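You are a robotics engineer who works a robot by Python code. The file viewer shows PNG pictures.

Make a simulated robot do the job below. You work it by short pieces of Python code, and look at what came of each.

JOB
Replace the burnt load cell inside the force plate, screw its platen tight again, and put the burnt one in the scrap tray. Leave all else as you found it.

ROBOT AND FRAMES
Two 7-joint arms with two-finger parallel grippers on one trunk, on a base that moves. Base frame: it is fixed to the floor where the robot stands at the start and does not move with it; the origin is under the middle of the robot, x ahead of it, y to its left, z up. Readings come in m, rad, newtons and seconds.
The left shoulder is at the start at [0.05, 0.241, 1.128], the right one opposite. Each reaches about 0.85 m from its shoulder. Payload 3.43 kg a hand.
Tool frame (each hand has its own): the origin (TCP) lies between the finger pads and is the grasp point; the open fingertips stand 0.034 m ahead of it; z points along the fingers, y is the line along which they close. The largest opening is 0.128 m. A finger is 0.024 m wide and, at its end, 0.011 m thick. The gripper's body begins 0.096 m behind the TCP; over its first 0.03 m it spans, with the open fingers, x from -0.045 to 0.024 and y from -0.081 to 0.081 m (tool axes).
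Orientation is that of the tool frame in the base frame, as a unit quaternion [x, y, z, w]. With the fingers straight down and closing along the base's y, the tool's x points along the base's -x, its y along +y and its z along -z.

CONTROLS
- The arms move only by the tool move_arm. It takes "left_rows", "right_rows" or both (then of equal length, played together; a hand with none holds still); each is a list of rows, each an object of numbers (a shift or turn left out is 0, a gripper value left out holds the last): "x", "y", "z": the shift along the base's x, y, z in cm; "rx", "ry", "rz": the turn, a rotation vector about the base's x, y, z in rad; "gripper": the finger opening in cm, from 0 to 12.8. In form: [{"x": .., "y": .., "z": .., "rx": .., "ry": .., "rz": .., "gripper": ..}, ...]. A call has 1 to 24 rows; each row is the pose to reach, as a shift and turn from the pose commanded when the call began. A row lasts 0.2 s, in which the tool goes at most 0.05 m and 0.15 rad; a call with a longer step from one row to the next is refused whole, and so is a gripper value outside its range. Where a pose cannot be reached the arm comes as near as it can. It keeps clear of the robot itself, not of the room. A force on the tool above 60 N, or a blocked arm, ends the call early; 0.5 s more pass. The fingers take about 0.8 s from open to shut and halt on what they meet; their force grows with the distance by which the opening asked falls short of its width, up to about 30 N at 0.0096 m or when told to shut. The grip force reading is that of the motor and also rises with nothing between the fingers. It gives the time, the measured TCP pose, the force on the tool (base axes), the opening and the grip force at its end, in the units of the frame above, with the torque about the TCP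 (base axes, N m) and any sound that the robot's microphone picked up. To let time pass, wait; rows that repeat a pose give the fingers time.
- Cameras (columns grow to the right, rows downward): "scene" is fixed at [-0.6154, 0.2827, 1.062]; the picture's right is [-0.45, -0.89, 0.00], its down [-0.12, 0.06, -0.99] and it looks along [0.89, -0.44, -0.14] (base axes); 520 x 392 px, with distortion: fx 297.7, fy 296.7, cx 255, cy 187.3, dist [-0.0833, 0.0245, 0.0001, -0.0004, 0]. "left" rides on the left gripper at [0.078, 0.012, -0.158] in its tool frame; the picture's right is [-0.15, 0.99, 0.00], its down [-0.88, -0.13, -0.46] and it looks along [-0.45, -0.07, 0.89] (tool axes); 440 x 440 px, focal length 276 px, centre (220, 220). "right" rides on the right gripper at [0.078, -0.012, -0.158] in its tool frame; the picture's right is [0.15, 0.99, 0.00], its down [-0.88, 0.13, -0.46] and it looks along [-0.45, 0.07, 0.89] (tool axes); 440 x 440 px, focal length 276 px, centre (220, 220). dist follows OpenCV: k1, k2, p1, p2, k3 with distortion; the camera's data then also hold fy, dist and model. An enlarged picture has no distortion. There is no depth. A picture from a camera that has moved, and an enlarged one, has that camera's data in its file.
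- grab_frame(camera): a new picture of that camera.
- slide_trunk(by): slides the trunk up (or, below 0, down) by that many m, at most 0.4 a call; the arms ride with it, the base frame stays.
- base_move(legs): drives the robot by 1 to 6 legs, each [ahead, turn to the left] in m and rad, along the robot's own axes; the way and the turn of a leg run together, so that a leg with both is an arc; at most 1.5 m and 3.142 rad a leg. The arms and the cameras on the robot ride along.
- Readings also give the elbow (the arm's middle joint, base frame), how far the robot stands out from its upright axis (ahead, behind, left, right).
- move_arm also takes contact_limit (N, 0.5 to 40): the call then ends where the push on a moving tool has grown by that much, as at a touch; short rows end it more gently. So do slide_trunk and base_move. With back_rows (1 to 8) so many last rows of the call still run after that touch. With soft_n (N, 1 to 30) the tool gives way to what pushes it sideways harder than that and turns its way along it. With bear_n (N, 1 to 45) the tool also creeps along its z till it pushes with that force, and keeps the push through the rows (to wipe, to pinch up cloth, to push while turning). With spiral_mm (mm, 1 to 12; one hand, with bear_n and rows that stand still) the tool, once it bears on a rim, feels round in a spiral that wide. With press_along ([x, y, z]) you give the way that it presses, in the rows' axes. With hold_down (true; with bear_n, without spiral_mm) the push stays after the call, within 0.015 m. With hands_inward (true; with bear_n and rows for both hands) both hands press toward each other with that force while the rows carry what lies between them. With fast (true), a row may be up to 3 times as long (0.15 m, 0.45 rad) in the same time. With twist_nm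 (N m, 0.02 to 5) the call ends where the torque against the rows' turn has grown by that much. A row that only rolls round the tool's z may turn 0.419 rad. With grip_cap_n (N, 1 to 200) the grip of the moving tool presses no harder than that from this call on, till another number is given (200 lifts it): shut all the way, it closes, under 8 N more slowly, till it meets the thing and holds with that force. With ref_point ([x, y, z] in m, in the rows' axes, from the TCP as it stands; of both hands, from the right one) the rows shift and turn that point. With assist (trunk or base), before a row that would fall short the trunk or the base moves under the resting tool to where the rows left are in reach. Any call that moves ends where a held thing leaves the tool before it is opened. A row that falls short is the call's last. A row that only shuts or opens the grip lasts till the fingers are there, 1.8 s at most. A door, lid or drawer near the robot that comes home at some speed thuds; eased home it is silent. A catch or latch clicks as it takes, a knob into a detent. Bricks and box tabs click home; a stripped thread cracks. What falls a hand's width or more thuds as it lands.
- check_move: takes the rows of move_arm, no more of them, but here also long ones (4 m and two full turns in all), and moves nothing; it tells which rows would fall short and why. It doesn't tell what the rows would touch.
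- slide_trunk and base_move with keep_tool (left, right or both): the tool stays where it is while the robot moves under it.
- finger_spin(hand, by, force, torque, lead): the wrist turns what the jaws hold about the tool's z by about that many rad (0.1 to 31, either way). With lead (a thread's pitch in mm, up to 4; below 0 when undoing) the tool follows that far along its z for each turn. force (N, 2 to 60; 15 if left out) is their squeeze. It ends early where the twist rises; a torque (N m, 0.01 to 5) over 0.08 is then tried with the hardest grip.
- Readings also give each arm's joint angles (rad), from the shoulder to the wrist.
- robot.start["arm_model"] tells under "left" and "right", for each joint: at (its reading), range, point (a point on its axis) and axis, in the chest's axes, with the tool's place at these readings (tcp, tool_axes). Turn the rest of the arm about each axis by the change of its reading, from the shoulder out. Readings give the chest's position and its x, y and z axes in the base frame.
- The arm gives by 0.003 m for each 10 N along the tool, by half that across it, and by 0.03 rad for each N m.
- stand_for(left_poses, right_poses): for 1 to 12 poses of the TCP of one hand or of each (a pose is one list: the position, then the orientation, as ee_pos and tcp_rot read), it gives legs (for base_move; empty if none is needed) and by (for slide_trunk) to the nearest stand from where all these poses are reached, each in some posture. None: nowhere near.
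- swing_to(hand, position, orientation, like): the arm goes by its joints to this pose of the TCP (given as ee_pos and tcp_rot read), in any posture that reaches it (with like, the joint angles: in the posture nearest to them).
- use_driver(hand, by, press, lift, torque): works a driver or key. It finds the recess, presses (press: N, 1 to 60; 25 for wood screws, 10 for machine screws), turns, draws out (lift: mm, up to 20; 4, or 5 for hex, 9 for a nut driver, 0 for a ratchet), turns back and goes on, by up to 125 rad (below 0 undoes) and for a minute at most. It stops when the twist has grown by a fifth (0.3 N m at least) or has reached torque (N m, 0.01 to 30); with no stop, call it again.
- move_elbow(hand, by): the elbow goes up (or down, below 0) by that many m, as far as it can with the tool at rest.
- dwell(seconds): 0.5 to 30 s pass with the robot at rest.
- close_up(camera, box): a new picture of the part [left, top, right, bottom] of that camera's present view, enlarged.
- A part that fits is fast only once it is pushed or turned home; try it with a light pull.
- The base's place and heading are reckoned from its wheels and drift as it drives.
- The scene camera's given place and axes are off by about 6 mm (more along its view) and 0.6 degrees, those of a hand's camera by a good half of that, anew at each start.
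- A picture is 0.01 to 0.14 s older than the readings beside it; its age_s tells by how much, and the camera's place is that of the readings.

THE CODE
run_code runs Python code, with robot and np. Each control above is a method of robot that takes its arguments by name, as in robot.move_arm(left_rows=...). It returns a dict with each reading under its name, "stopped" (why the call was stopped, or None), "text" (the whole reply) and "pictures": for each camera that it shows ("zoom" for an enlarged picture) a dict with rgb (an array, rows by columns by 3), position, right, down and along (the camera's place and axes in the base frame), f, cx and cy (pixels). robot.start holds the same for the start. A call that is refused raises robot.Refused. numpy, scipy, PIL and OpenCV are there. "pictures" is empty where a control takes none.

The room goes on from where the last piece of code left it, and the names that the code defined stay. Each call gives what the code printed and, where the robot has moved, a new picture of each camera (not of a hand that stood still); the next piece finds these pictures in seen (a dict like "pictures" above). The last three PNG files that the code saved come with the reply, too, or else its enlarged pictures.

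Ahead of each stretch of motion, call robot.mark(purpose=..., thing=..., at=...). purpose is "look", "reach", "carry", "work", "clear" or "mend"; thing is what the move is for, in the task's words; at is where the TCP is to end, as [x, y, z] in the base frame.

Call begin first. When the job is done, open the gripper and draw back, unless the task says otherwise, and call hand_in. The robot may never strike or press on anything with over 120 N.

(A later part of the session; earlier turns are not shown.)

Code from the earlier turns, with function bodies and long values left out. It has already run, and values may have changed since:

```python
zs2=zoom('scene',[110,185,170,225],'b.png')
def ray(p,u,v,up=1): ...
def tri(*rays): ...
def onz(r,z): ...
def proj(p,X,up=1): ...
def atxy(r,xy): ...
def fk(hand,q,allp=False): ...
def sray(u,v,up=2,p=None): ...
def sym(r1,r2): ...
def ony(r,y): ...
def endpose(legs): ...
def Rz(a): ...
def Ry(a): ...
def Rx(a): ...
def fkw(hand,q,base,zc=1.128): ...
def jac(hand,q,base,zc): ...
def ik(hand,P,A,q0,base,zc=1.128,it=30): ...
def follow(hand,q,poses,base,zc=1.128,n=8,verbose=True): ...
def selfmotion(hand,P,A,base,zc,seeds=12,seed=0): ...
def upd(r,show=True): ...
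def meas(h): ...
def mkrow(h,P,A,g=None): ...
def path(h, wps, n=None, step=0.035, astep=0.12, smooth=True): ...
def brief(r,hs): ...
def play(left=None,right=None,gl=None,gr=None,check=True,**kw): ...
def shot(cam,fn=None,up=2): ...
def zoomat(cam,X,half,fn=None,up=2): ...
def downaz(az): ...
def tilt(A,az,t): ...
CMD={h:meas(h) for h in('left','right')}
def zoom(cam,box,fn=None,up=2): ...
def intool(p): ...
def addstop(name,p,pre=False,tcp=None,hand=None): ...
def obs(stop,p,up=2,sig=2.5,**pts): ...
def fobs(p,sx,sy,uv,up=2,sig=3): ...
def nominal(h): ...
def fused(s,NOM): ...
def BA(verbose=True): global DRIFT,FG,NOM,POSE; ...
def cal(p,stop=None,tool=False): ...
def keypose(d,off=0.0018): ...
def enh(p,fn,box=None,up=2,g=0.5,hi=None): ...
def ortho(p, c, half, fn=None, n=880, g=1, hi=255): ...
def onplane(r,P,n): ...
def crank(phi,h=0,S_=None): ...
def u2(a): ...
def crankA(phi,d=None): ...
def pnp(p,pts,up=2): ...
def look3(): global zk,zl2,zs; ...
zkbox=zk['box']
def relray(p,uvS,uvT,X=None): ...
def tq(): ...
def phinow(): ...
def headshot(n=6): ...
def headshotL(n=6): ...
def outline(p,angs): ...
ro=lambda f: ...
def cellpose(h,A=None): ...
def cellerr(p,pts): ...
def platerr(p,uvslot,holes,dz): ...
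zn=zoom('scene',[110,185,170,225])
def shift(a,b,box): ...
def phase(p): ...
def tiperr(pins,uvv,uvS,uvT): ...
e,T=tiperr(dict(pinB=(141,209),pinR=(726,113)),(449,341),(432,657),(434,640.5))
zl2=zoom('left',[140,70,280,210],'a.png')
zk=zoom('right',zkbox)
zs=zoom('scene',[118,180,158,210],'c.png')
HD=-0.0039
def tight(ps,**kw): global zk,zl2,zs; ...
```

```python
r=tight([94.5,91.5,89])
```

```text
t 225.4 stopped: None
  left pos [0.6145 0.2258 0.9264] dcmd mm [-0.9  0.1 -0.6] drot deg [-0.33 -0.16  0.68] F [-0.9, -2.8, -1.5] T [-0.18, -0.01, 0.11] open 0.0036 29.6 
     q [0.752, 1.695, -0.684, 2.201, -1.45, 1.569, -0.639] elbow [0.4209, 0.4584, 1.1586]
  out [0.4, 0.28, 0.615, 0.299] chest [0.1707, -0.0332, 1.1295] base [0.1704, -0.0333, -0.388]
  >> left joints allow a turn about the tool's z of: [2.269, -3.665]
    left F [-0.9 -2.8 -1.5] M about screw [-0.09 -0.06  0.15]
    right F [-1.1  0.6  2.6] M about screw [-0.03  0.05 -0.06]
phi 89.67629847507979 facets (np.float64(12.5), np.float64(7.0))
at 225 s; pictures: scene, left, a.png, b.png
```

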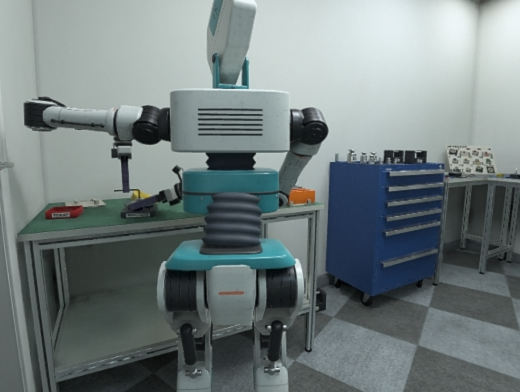

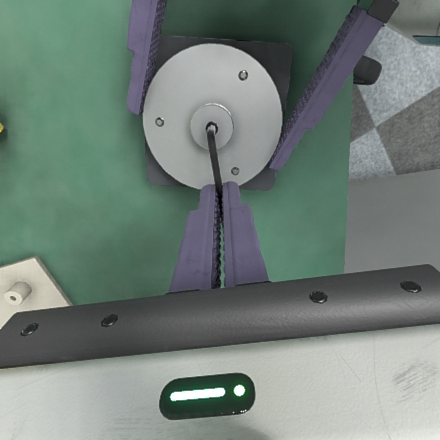

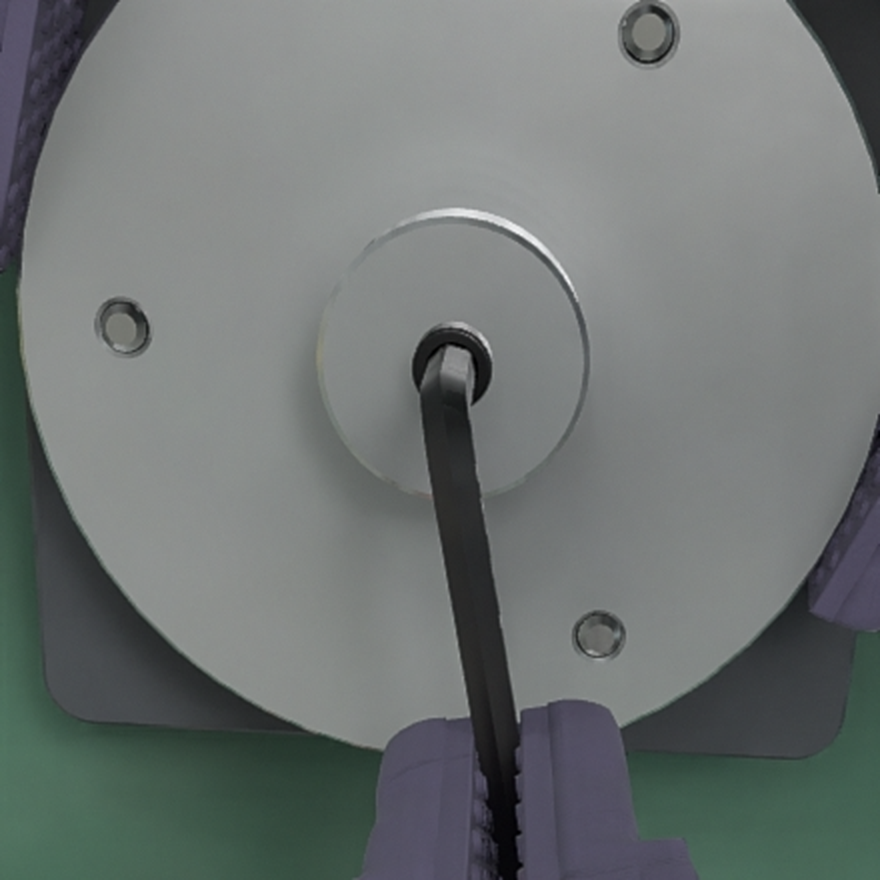

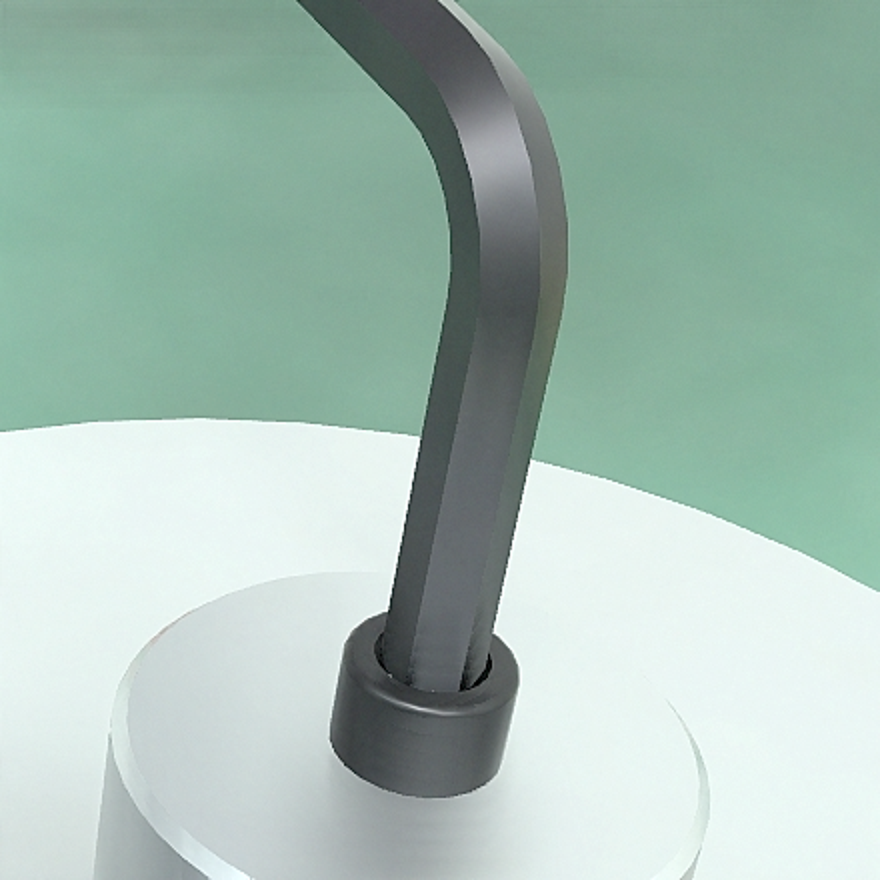

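```python
HD=-0.0044
CMD['left']=(CMD['left'][0]+[0,0.0004,0],CMD['left'][1])
r=tight([86.5,83.5,80.5,77.5,74.5,71.5,69,69,69],twist_nm=0.25,contact_limit=8)
```

```text
t 227.3 stopped: None
  left pos [0.6304 0.2231 0.9269] dcmd mm [-1.3  0.5  0.4] drot deg [-0.16  0.03  0.38] F [0.2, 0.7, 1.0] T [-0.07, 0.06, 0.09] open 0.0036 29.9 
     q [0.754, 1.613, -0.653, 2.14, -1.487, 1.635, -0.997] elbow [0.4393, 0.4525, 1.141]
  out [0.4, 0.28, 0.613, 0.299] chest [0.1707, -0.033, 1.1295] base [0.1704, -0.0333, -0.388]
  >> left_mean force: [-0.41, 0.19, 0.33]
  >> right_mean force: [-0.65, 0.31, 1.99]
  >> left joints allow a turn about the tool's z of: [1.92, -4.014]
    left F [0.2 0.7 1. ] M about screw [-0.06  0.06  0.09]
    right F [0.6 0.7 3.3] M about screw [ 0.02  0.04 -0.1 ]
phi 69.38309801605755 facets (np.float64(10.5), np.float64(2.2))
at 227 s; pictures: scene, left, a.png, b.png
```

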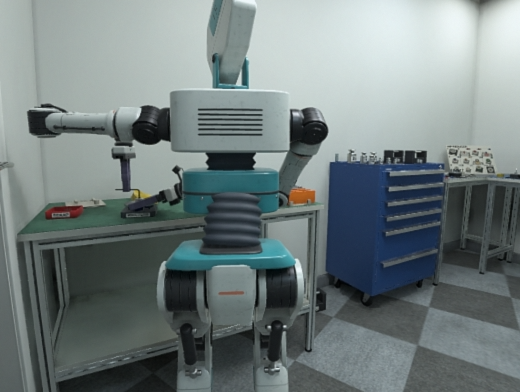

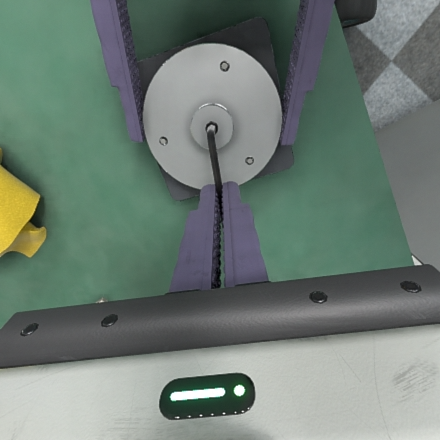

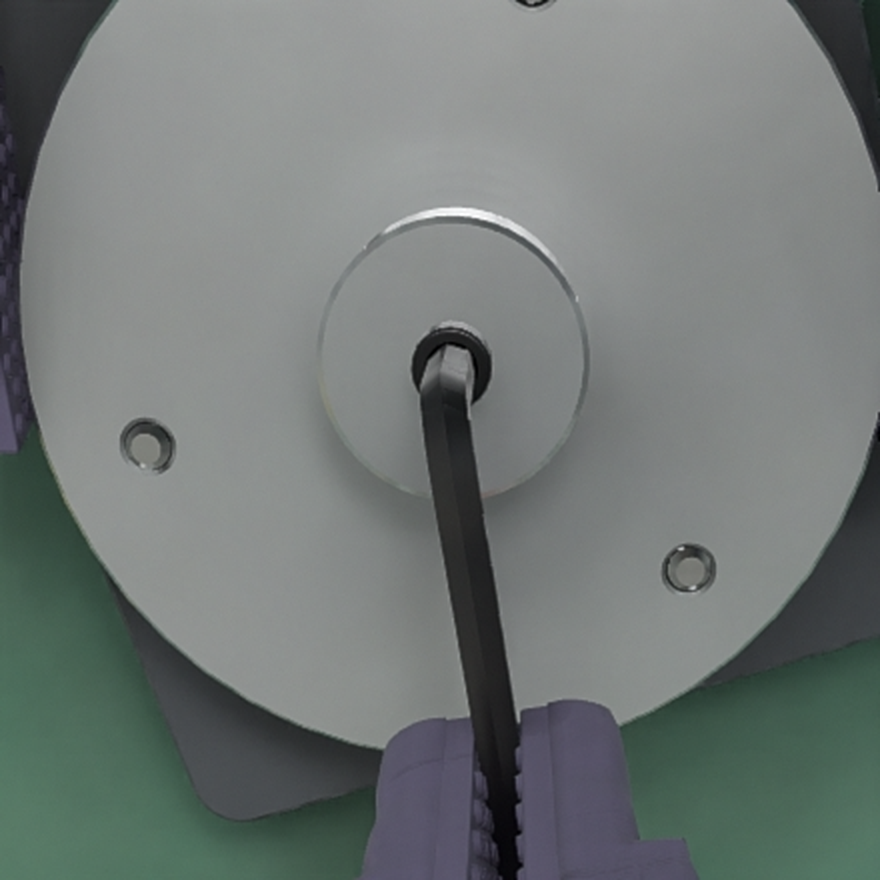

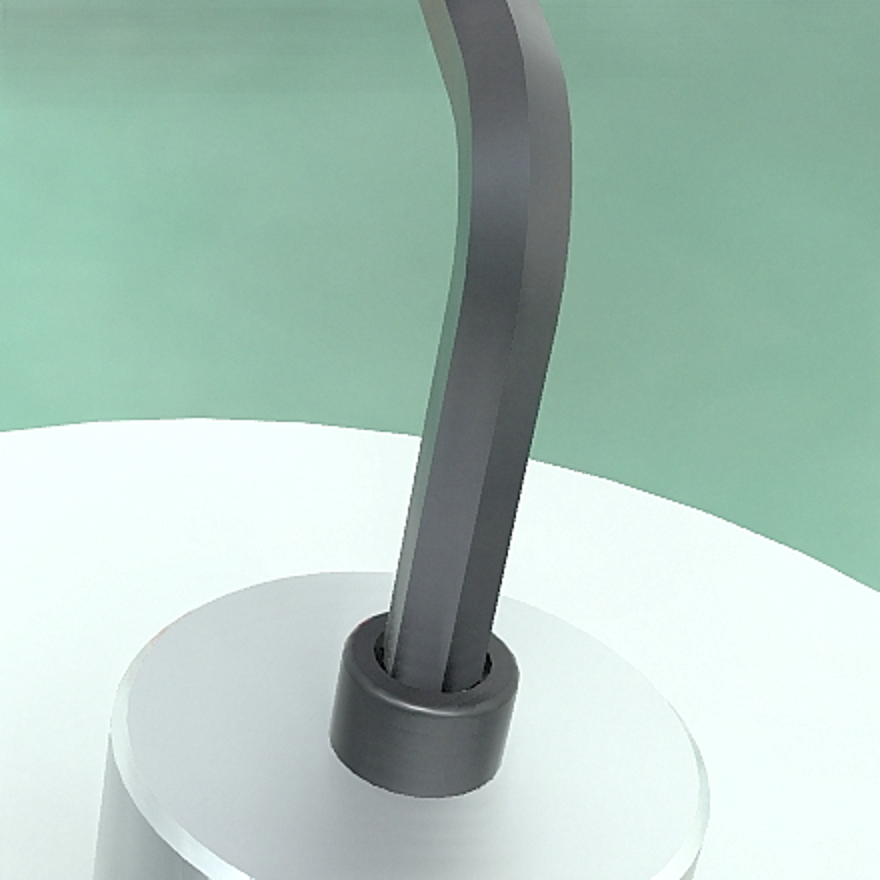

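```python
zn1=zoom('scene',[110,185,170,225])
r=tight([66,62,58,54,50,46,42,38,35],twist_nm=0.25,contact_limit=8)
print(r['text'])
zs=zoom('scene',[118,180,158,210],'c.png')
```

```text
t 231.4 stopped: None
  left pos [0.6537 0.2049 0.9279] dcmd mm [-0.  -0.6  1.4] drot deg [-0.18  0.18  0.17] F [1.7, 2.0, -0.7] T [0.07, -0.03, 0.19] open 0.0036 29.8 
     q [0.785, 1.452, -0.62, 2.059, -1.56, 1.759, -1.569] elbow [0.47, 0.4354, 1.1071]
  out [0.423, 0.28, 0.612, 0.299] chest [0.171, -0.0329, 1.1294] base [0.1704, -0.0333, -0.388]
  >> left joints allow a turn about the tool's z of: [1.396, -4.538]
    left F [ 1.7  2.  -0.7] M about screw [-0.06  0.1   0.22]
    right F [-1.6  0.6  3. ] M about screw [ 0.01  0.01 -0.11]
phi 35.166282657529635 facets (np.float64(9.0), np.float64(12.6))
clock: 231.4
left_ee_pos: [0.6537, 0.2049, 0.9279]
left_tcp_rot: [-0.302, 0.953, -0.001, -0.002]
left_force: [1.7, 2.0, -0.7]
left_ft_torque: [0.07, -0.03, 0.19]
left_opening: 0.0036
left_grasp_force: 29.8
left_joint angles: [0.785, 1.452, -0.62, 2.059, -1.56, 1.759, -1.569]
left_elbow: [0.47, 0.4354, 1.1071]
right_ee_pos: [0.603, 0.1588, 0.8501]
right_tcp_rot: [0.703, 0.401, 0.509, -0.292]
right_force: [-1.6, 0.6, 3.0]
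right_ft_torque: [0.06, -0.06, -0.07]
right_opening: 0.1155
right_grasp_force: 30.0
right_joint angles: [0.661, -0.161, -1.356, 1.449, -2.501, 0.471, -0.021]
right_elbow: [0.3274, -0.284, 0.8931]
left joints allow a turn about the tool's z of: [1.396, -4.538]
trunk travel left (down, up): [-0.301, 0.1]
robot x, y, heading: [0.1704, -0.0333, -0.388]
stands out: [0.423, 0.28, 0.612, 0.299]
chest position: [0.171, -0.0329, 1.1294]
chest axes: [[0.9243, -0.3818, 0.0], [0.3818, 0.9243, -0.0001], [0.0, 0.0001, 1.0]]
at 231 s; pictures: scene, left, a.png, b.png, c.png
```

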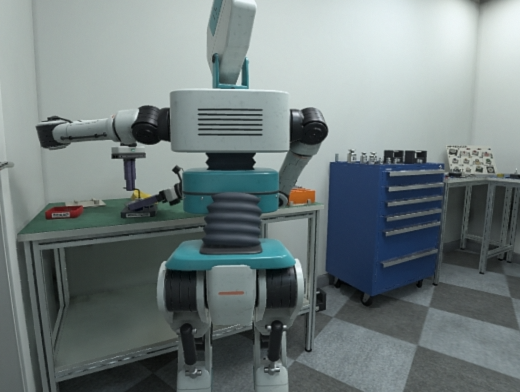

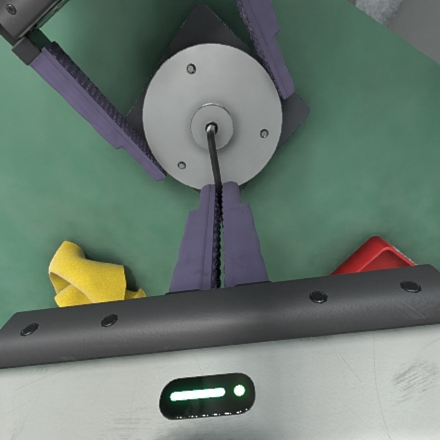

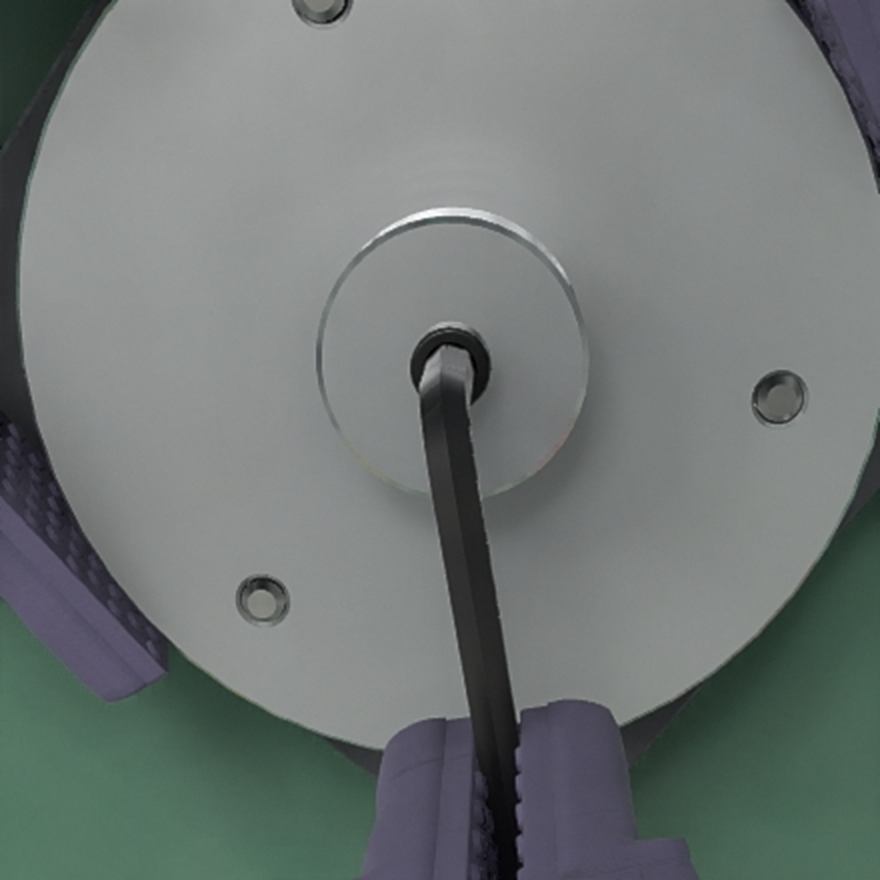

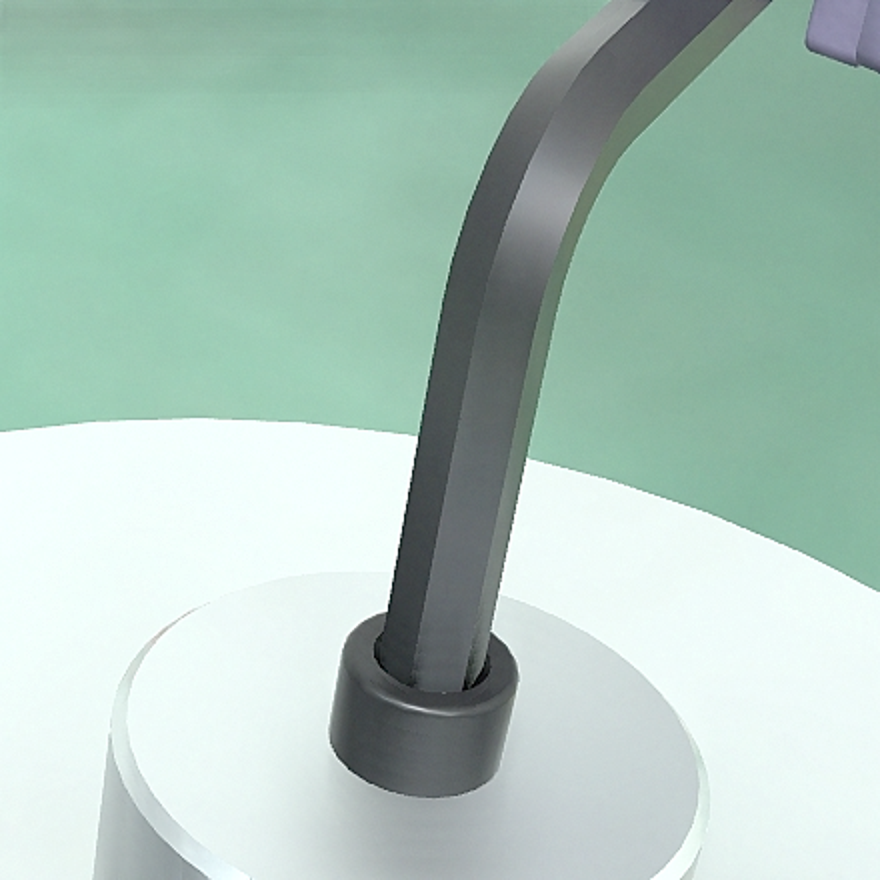

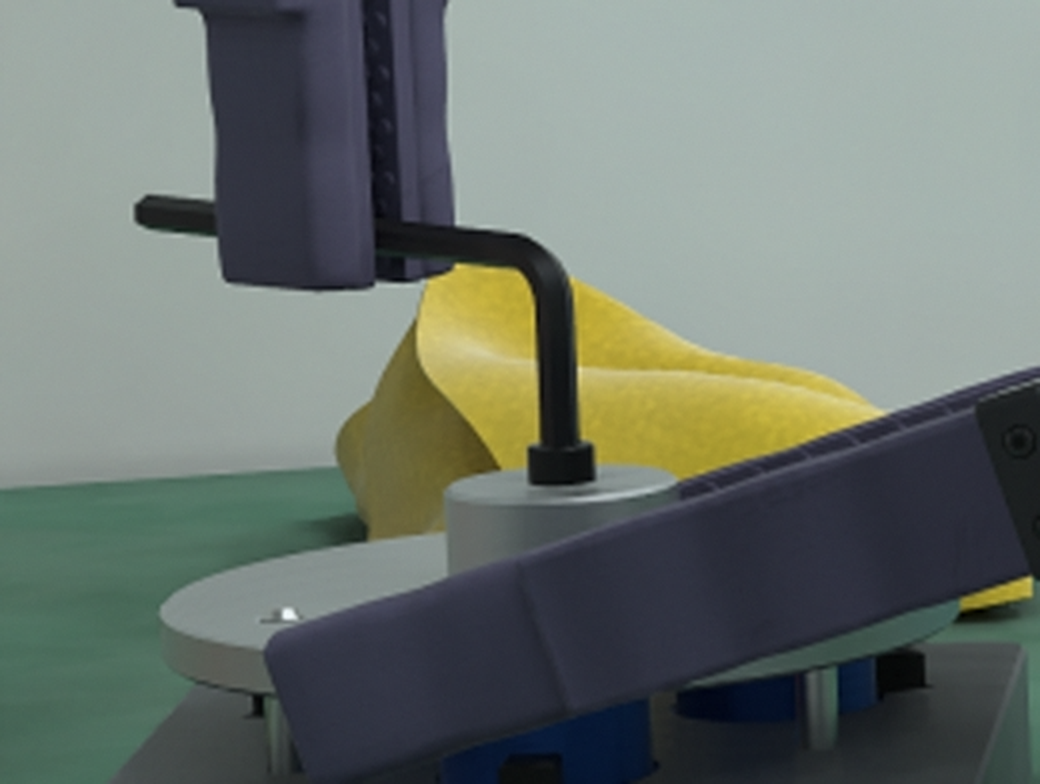

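```python
CMD['left']=(CMD['left'][0]-[0.0002,0.0002,0],CMD['left'][1]); HD=-0.0047
zn2=zoom('scene',[110,185,170,225])
r=tight([32,28,24,20,16,12,8,5],twist_nm=0.25,contact_limit=8)
zs=zoom('scene',[118,180,158,210],'c.png'); zn3=zoom('scene',[110,185,170,225])
for z in(zn,zn1,zn2,zn3): print(shift(zs2,z,[216,140,246,160]),shift(zs2,z,[272,130,300,150]))
```

```text
t 233.4 stopped: None
  left pos [0.6627 0.1829 0.927 ] dcmd mm [0.5 0.6 0.8] drot deg [-0.35  0.21  0.16] F [2.8, -1.8, 2.4] T [-0.05, 0.05, 0.33] open 0.0036 29.7 
     q [0.834, 1.33, -0.627, 2.03, -1.613, 1.838, -2.044] elbow [0.4927, 0.4168, 1.0822]
  out [0.423, 0.28, 0.607, 0.299] chest [0.1709, -0.0332, 1.1295] base [0.1704, -0.0333, -0.388]
  >> left joints allow a turn about the tool's z of: [0.873, -5.061]
    left F [ 2.8 -1.8  2.4] M about screw [0.06 0.09 0.23]
    right F [-1.2  0.2  2.1] M about screw [-0.02  0.   -0.09]
phi 5.159005506364906 facets (np.float64(6.9), np.float64(12.8))
(array([-0.0018, -0.175 ]), 0.9631598565046923) (array([-1.4648,  0.3279]), 0.836855888304613)
(array([-0.1802, -0.3365]), 0.9415640307896345) (array([-1.4301,  0.3865]), 0.8409847510258919)
(array([-0.192,  0.09 ]), 0.9368542848457325) (array([-1.3988,  0.4441]), 0.847627457038381)
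(array([-0.225 ,  0.3612]), 0.9005248288462009) (array([-1.3003,  0.5227]), 0.843370164833932)
at 233 s; pictures: scene, left, a.png, b.png, c.png
```

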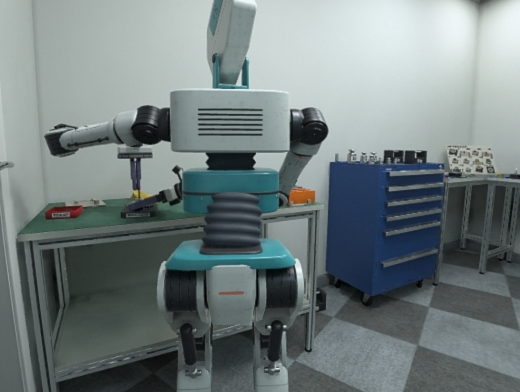

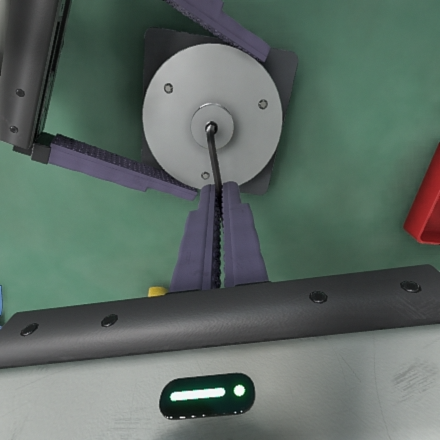

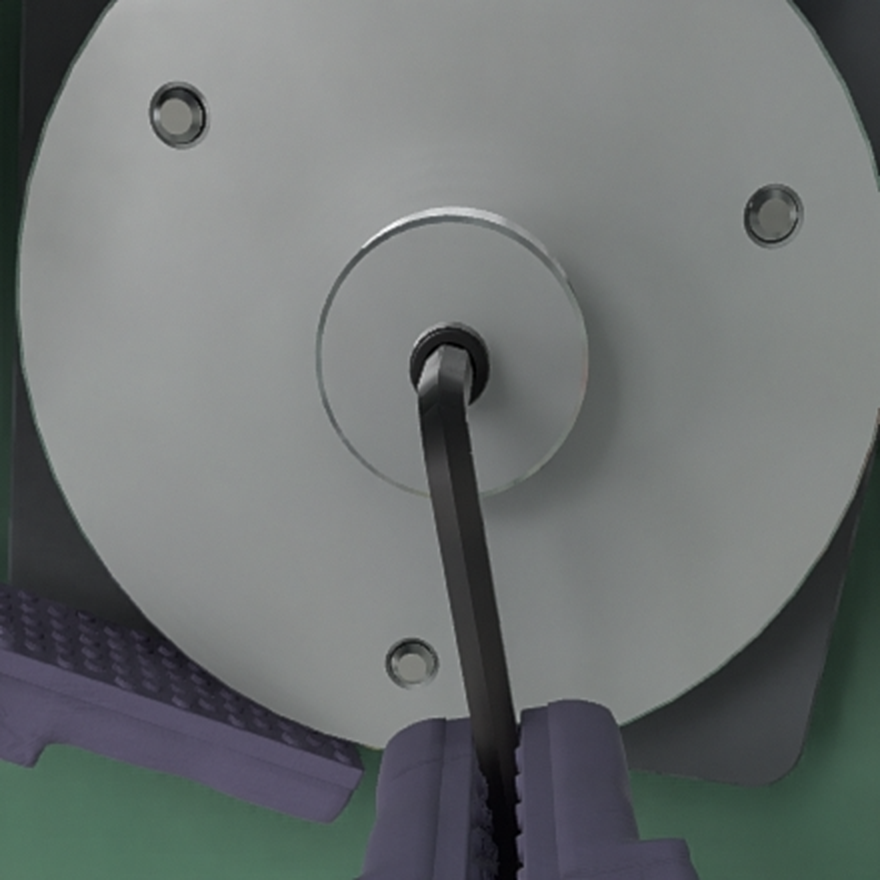

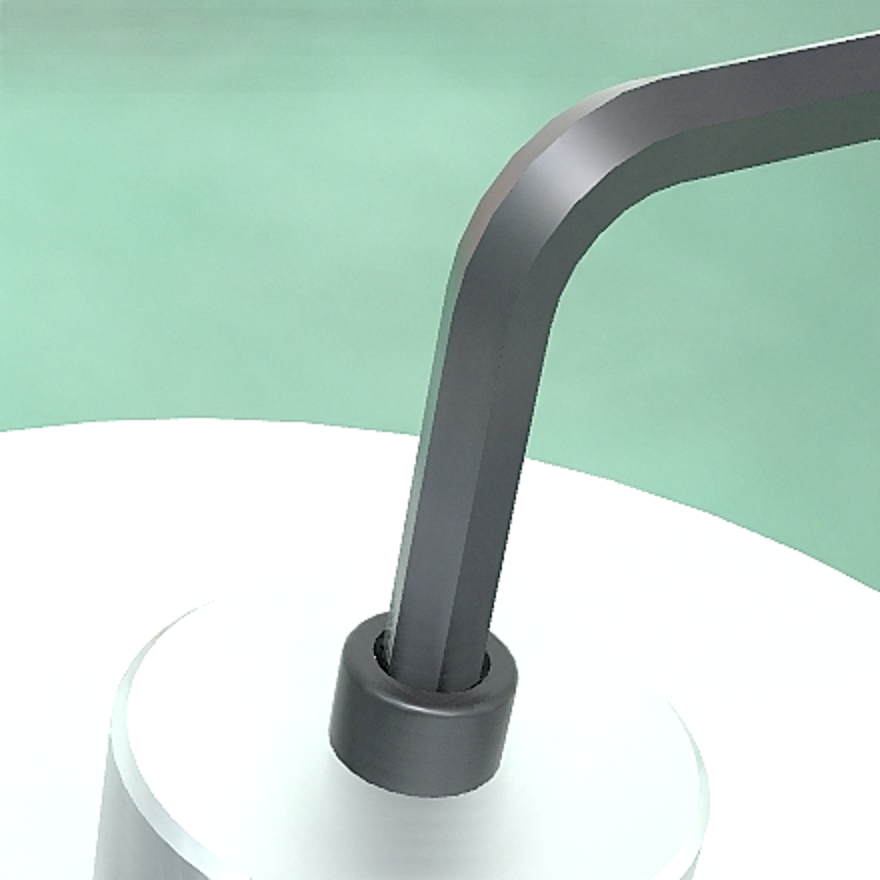

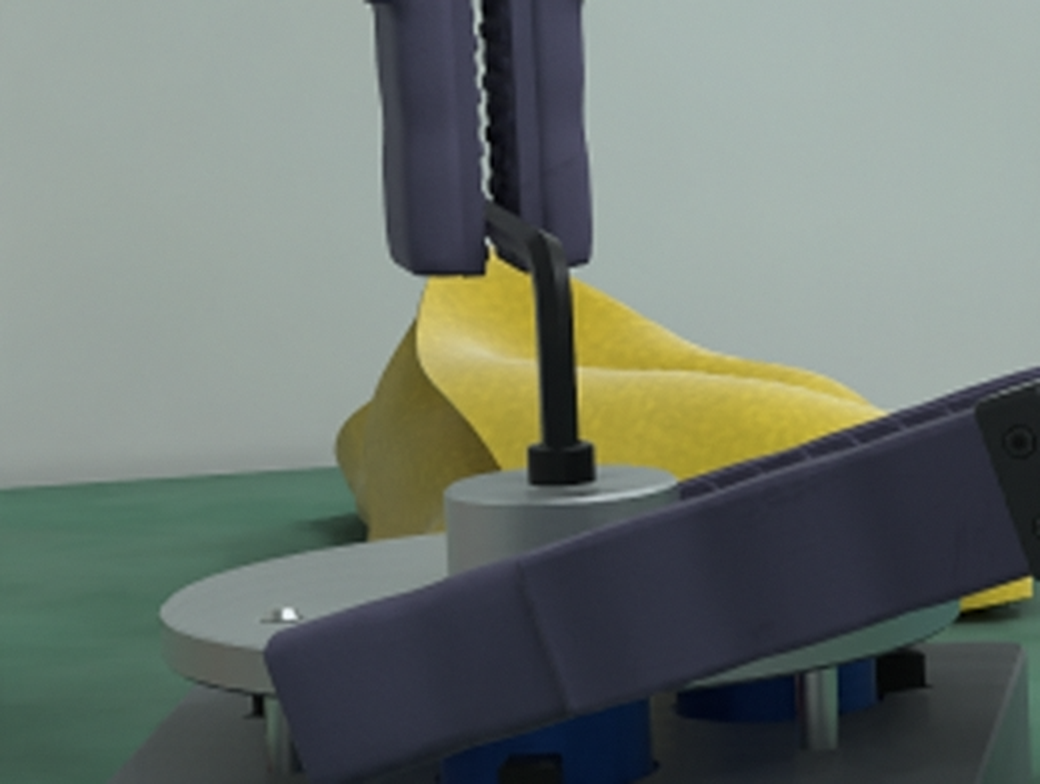

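```python
CMD['left']=(CMD['left'][0]-[0.0003,-0.0005,0],CMD['left'][1]); HD=-0.0046
r=tight([2,-2,-6,-10,-14,-18,-22,-26,-30,-34,-37],twist_nm=0.3,contact_limit=10)
zs=zoom('scene',[118,180,158,210],'c.png')
```

```text
t 234.7 stopped: stopped in row 5 (left hand): the torque grew by the amount asked; the commanded pose is now the measured one
  left pos [0.6624 0.1759 0.9264] dcmd mm [ 9.5 26.5  0.1] drot deg [ 0.51  0.07 33.22] F [0.8, 0.4, 0.0] T [0.05, 0.01, 0.53] open 0.0041 30.1 
     q [0.853, 1.292, -0.637, 2.032, -1.634, 1.871, -2.173] elbow [0.498, 0.4115, 1.0772]
  out [0.423, 0.28, 0.605, 0.299] chest [0.1709, -0.033, 1.1294] base [0.1704, -0.0333, -0.39]
  >> left joints allow a turn about the tool's z of: [0.698, -5.061]
  >> stopped in row 5 (left hand): the torque grew by the amount asked; the commanded pose is now the measured one
    left F [0.8 0.4 0. ] M about screw [0.03 0.05 0.55]
    right F [-1.   1.2  0. ] M about screw [ 0.03  0.04 -0.05]
phi 356.2151081701054 facets (np.float64(11.3), np.float64(5.3))
at 235 s; pictures: scene, left, a.png, b.png, c.png
```

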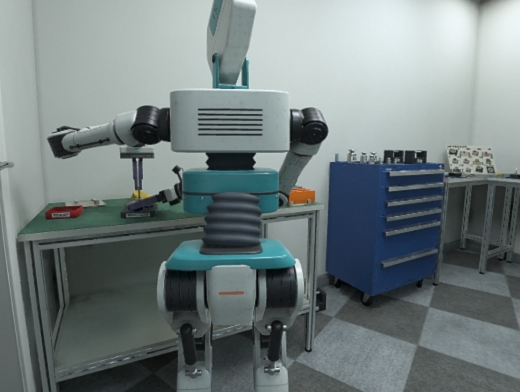

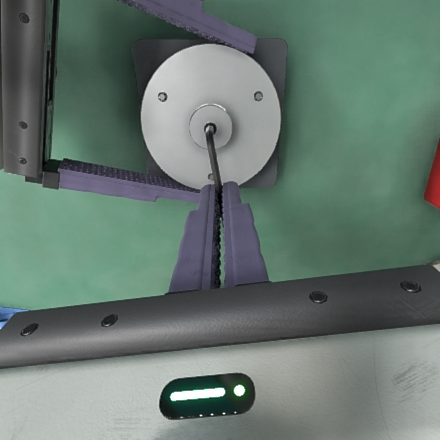

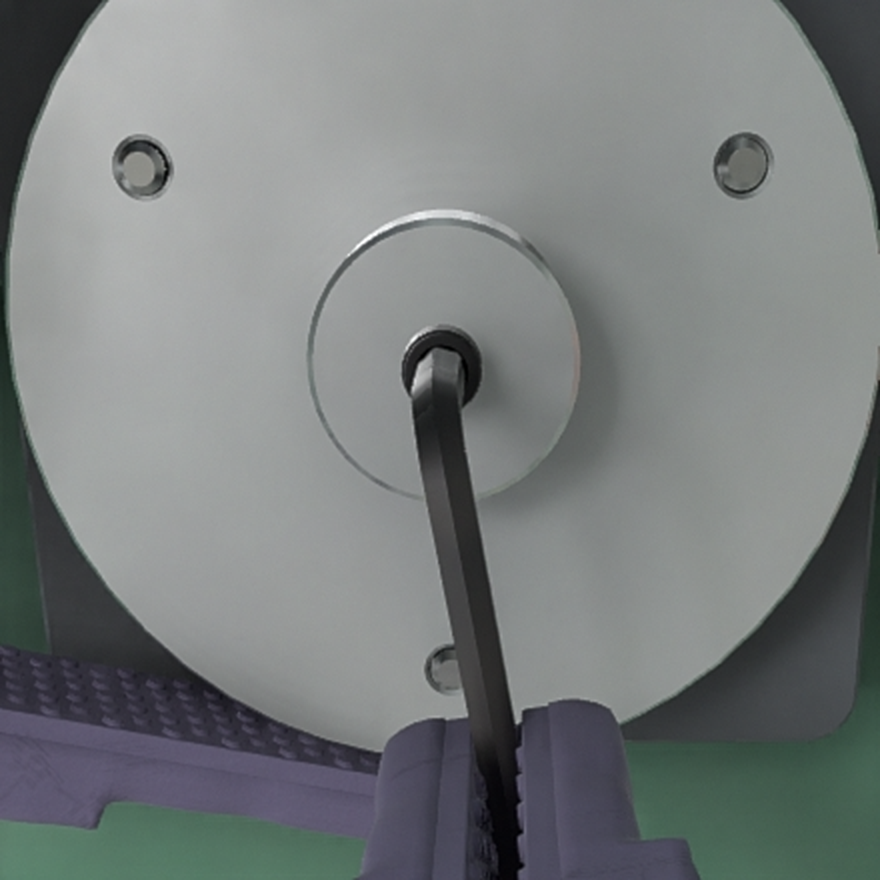

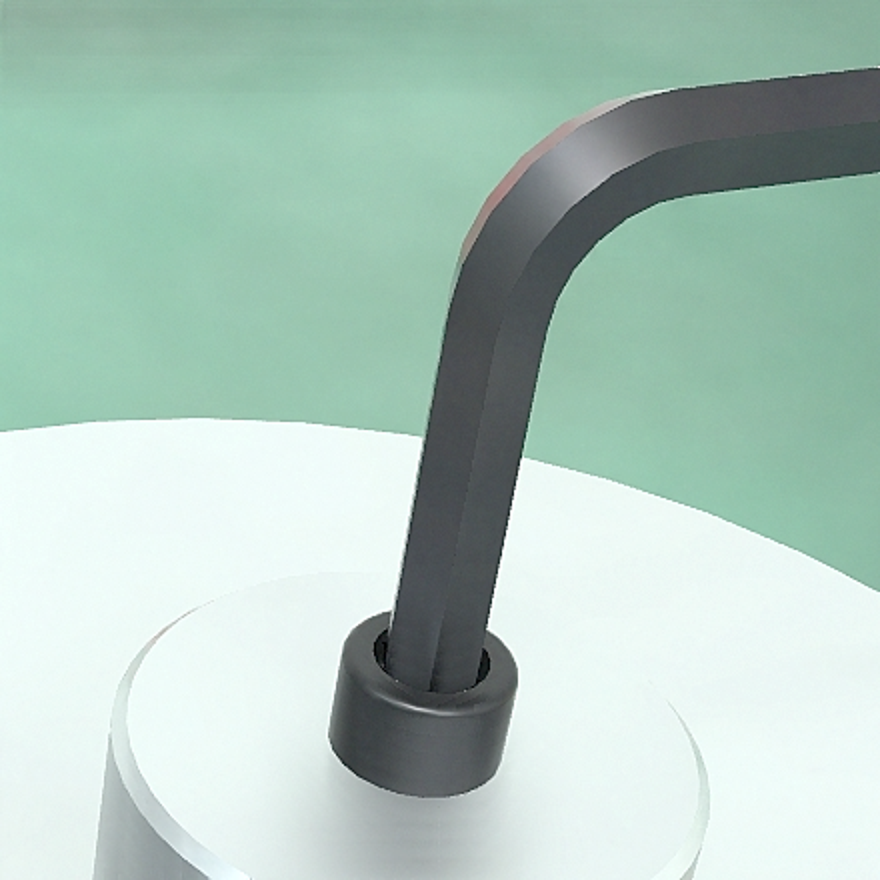

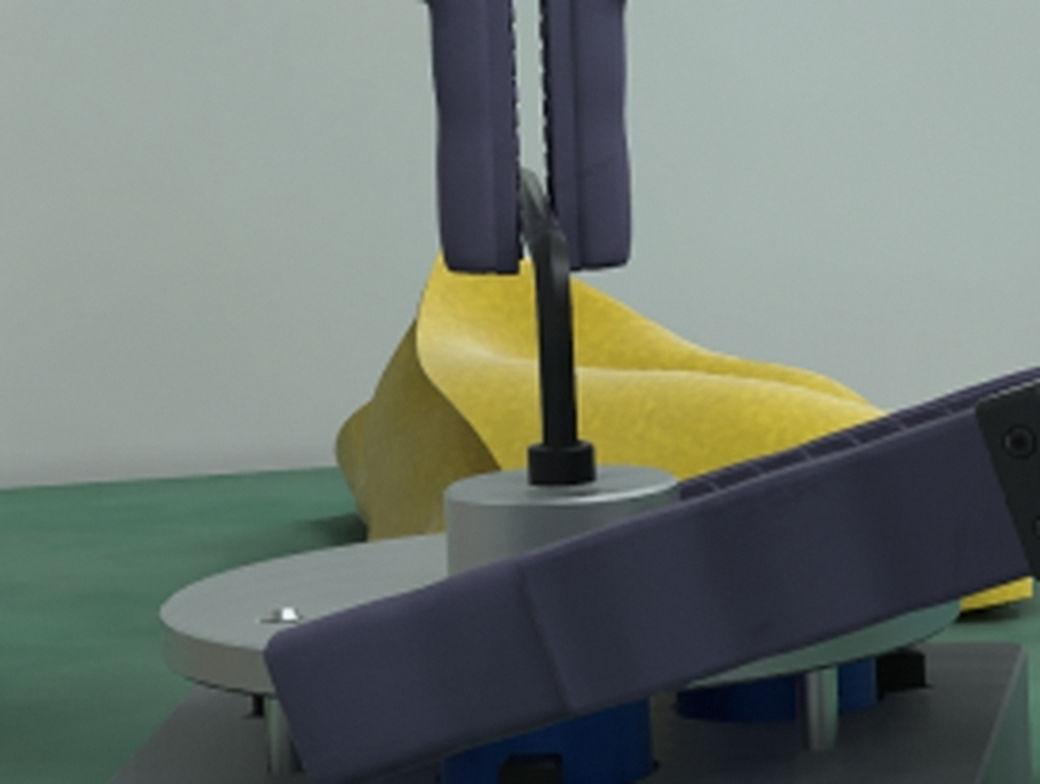

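```python
CMD['left']=(crank(-3.8,-0.0042)[0],meas('left')[1]); HD=-0.0046
r=tight([-5.3,-6.6,-7.8],contact_limit=15)
```

```text
t 235.5 stopped: None
  left pos [0.6622 0.1757 0.9264] dcmd mm [0.2 4.1 0.1] drot deg [0.24 0.1  0.46] F [1.3, 5.8, 0.0] T [0.19, 0.0, 0.76] open 0.0053 30.2 
     q [0.852, 1.293, -0.635, 2.035, -1.634, 1.868, -2.232] elbow [0.4985, 0.4102, 1.0763]
  out [0.423, 0.28, 0.606, 0.299] chest [0.1709, -0.0326, 1.1294] base [0.1704, -0.0333, -0.388]
  >> left joints allow a turn about the tool's z of: [0.698, -5.236]
    left F [1.3 5.8 0. ] M about screw [-0.14  0.07  1.04]
    right F [ 0.  -0.6  0.4] M about screw [ 0.03 -0.04 -0.02]
phi 352.6612425718123 facets (np.float64(10.7), np.float64(5.1))
at 236 s; pictures: scene, left, a.png, b.png
```

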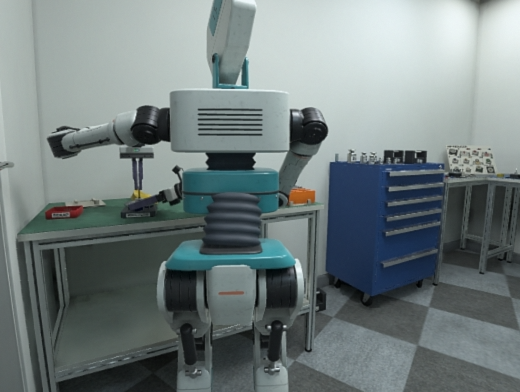

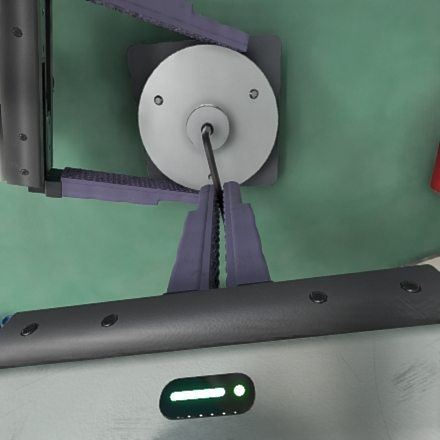

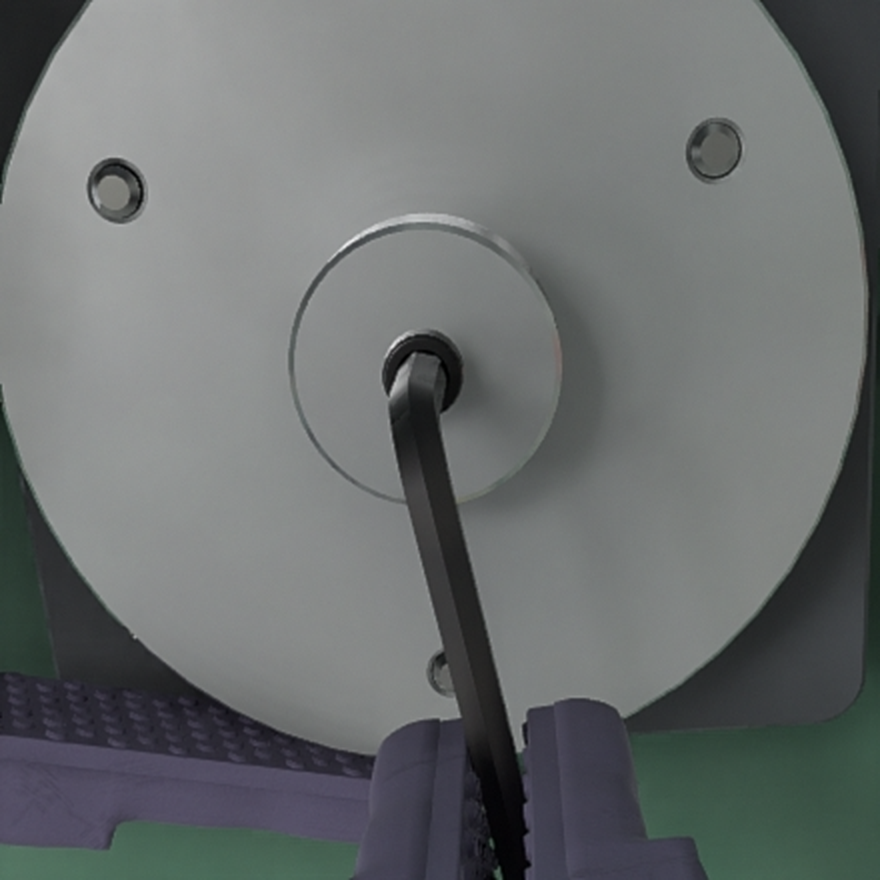

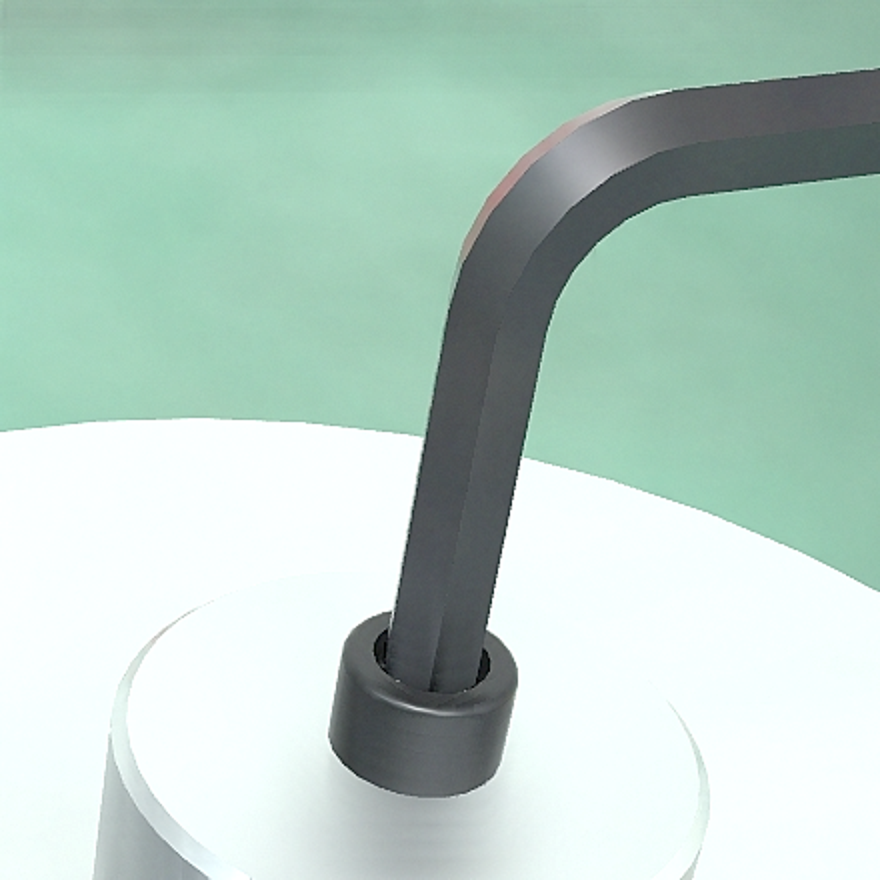

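```python
HD=-0.004
r=tight([-5.5,-2,1,2.5])
```

```text
t 236.9 stopped: None
  left pos [0.6623 0.1804 0.9269] dcmd mm [-0.1  0.2 -0. ] drot deg [-0.69 -0.01 -1.35] F [-0.9, -1.9, -1.1] T [-0.14, 0.13, 0.11] open 0.0039 30.4 
     q [0.831, 1.328, -0.623, 2.035, -1.613, 1.833, -2.107] elbow [0.4925, 0.4151, 1.0845]
  out [0.42, 0.28, 0.608, 0.299] chest [0.1709, -0.0331, 1.1294] base [0.1704, -0.0333, -0.388]
  >> left joints allow a turn about the tool's z of: [0.873, -5.061]
    left F [-0.9 -1.9 -1.1] M about screw [-0.03  0.13  0.02]
    right F [-0.5  1.9  0.7] M about screw [ 0.04  0.03 -0.05]
phi 1.1459186415632985 facets (np.float64(10.2), np.float64(5.5))
at 237 s; pictures: scene, left, a.png, b.png
```

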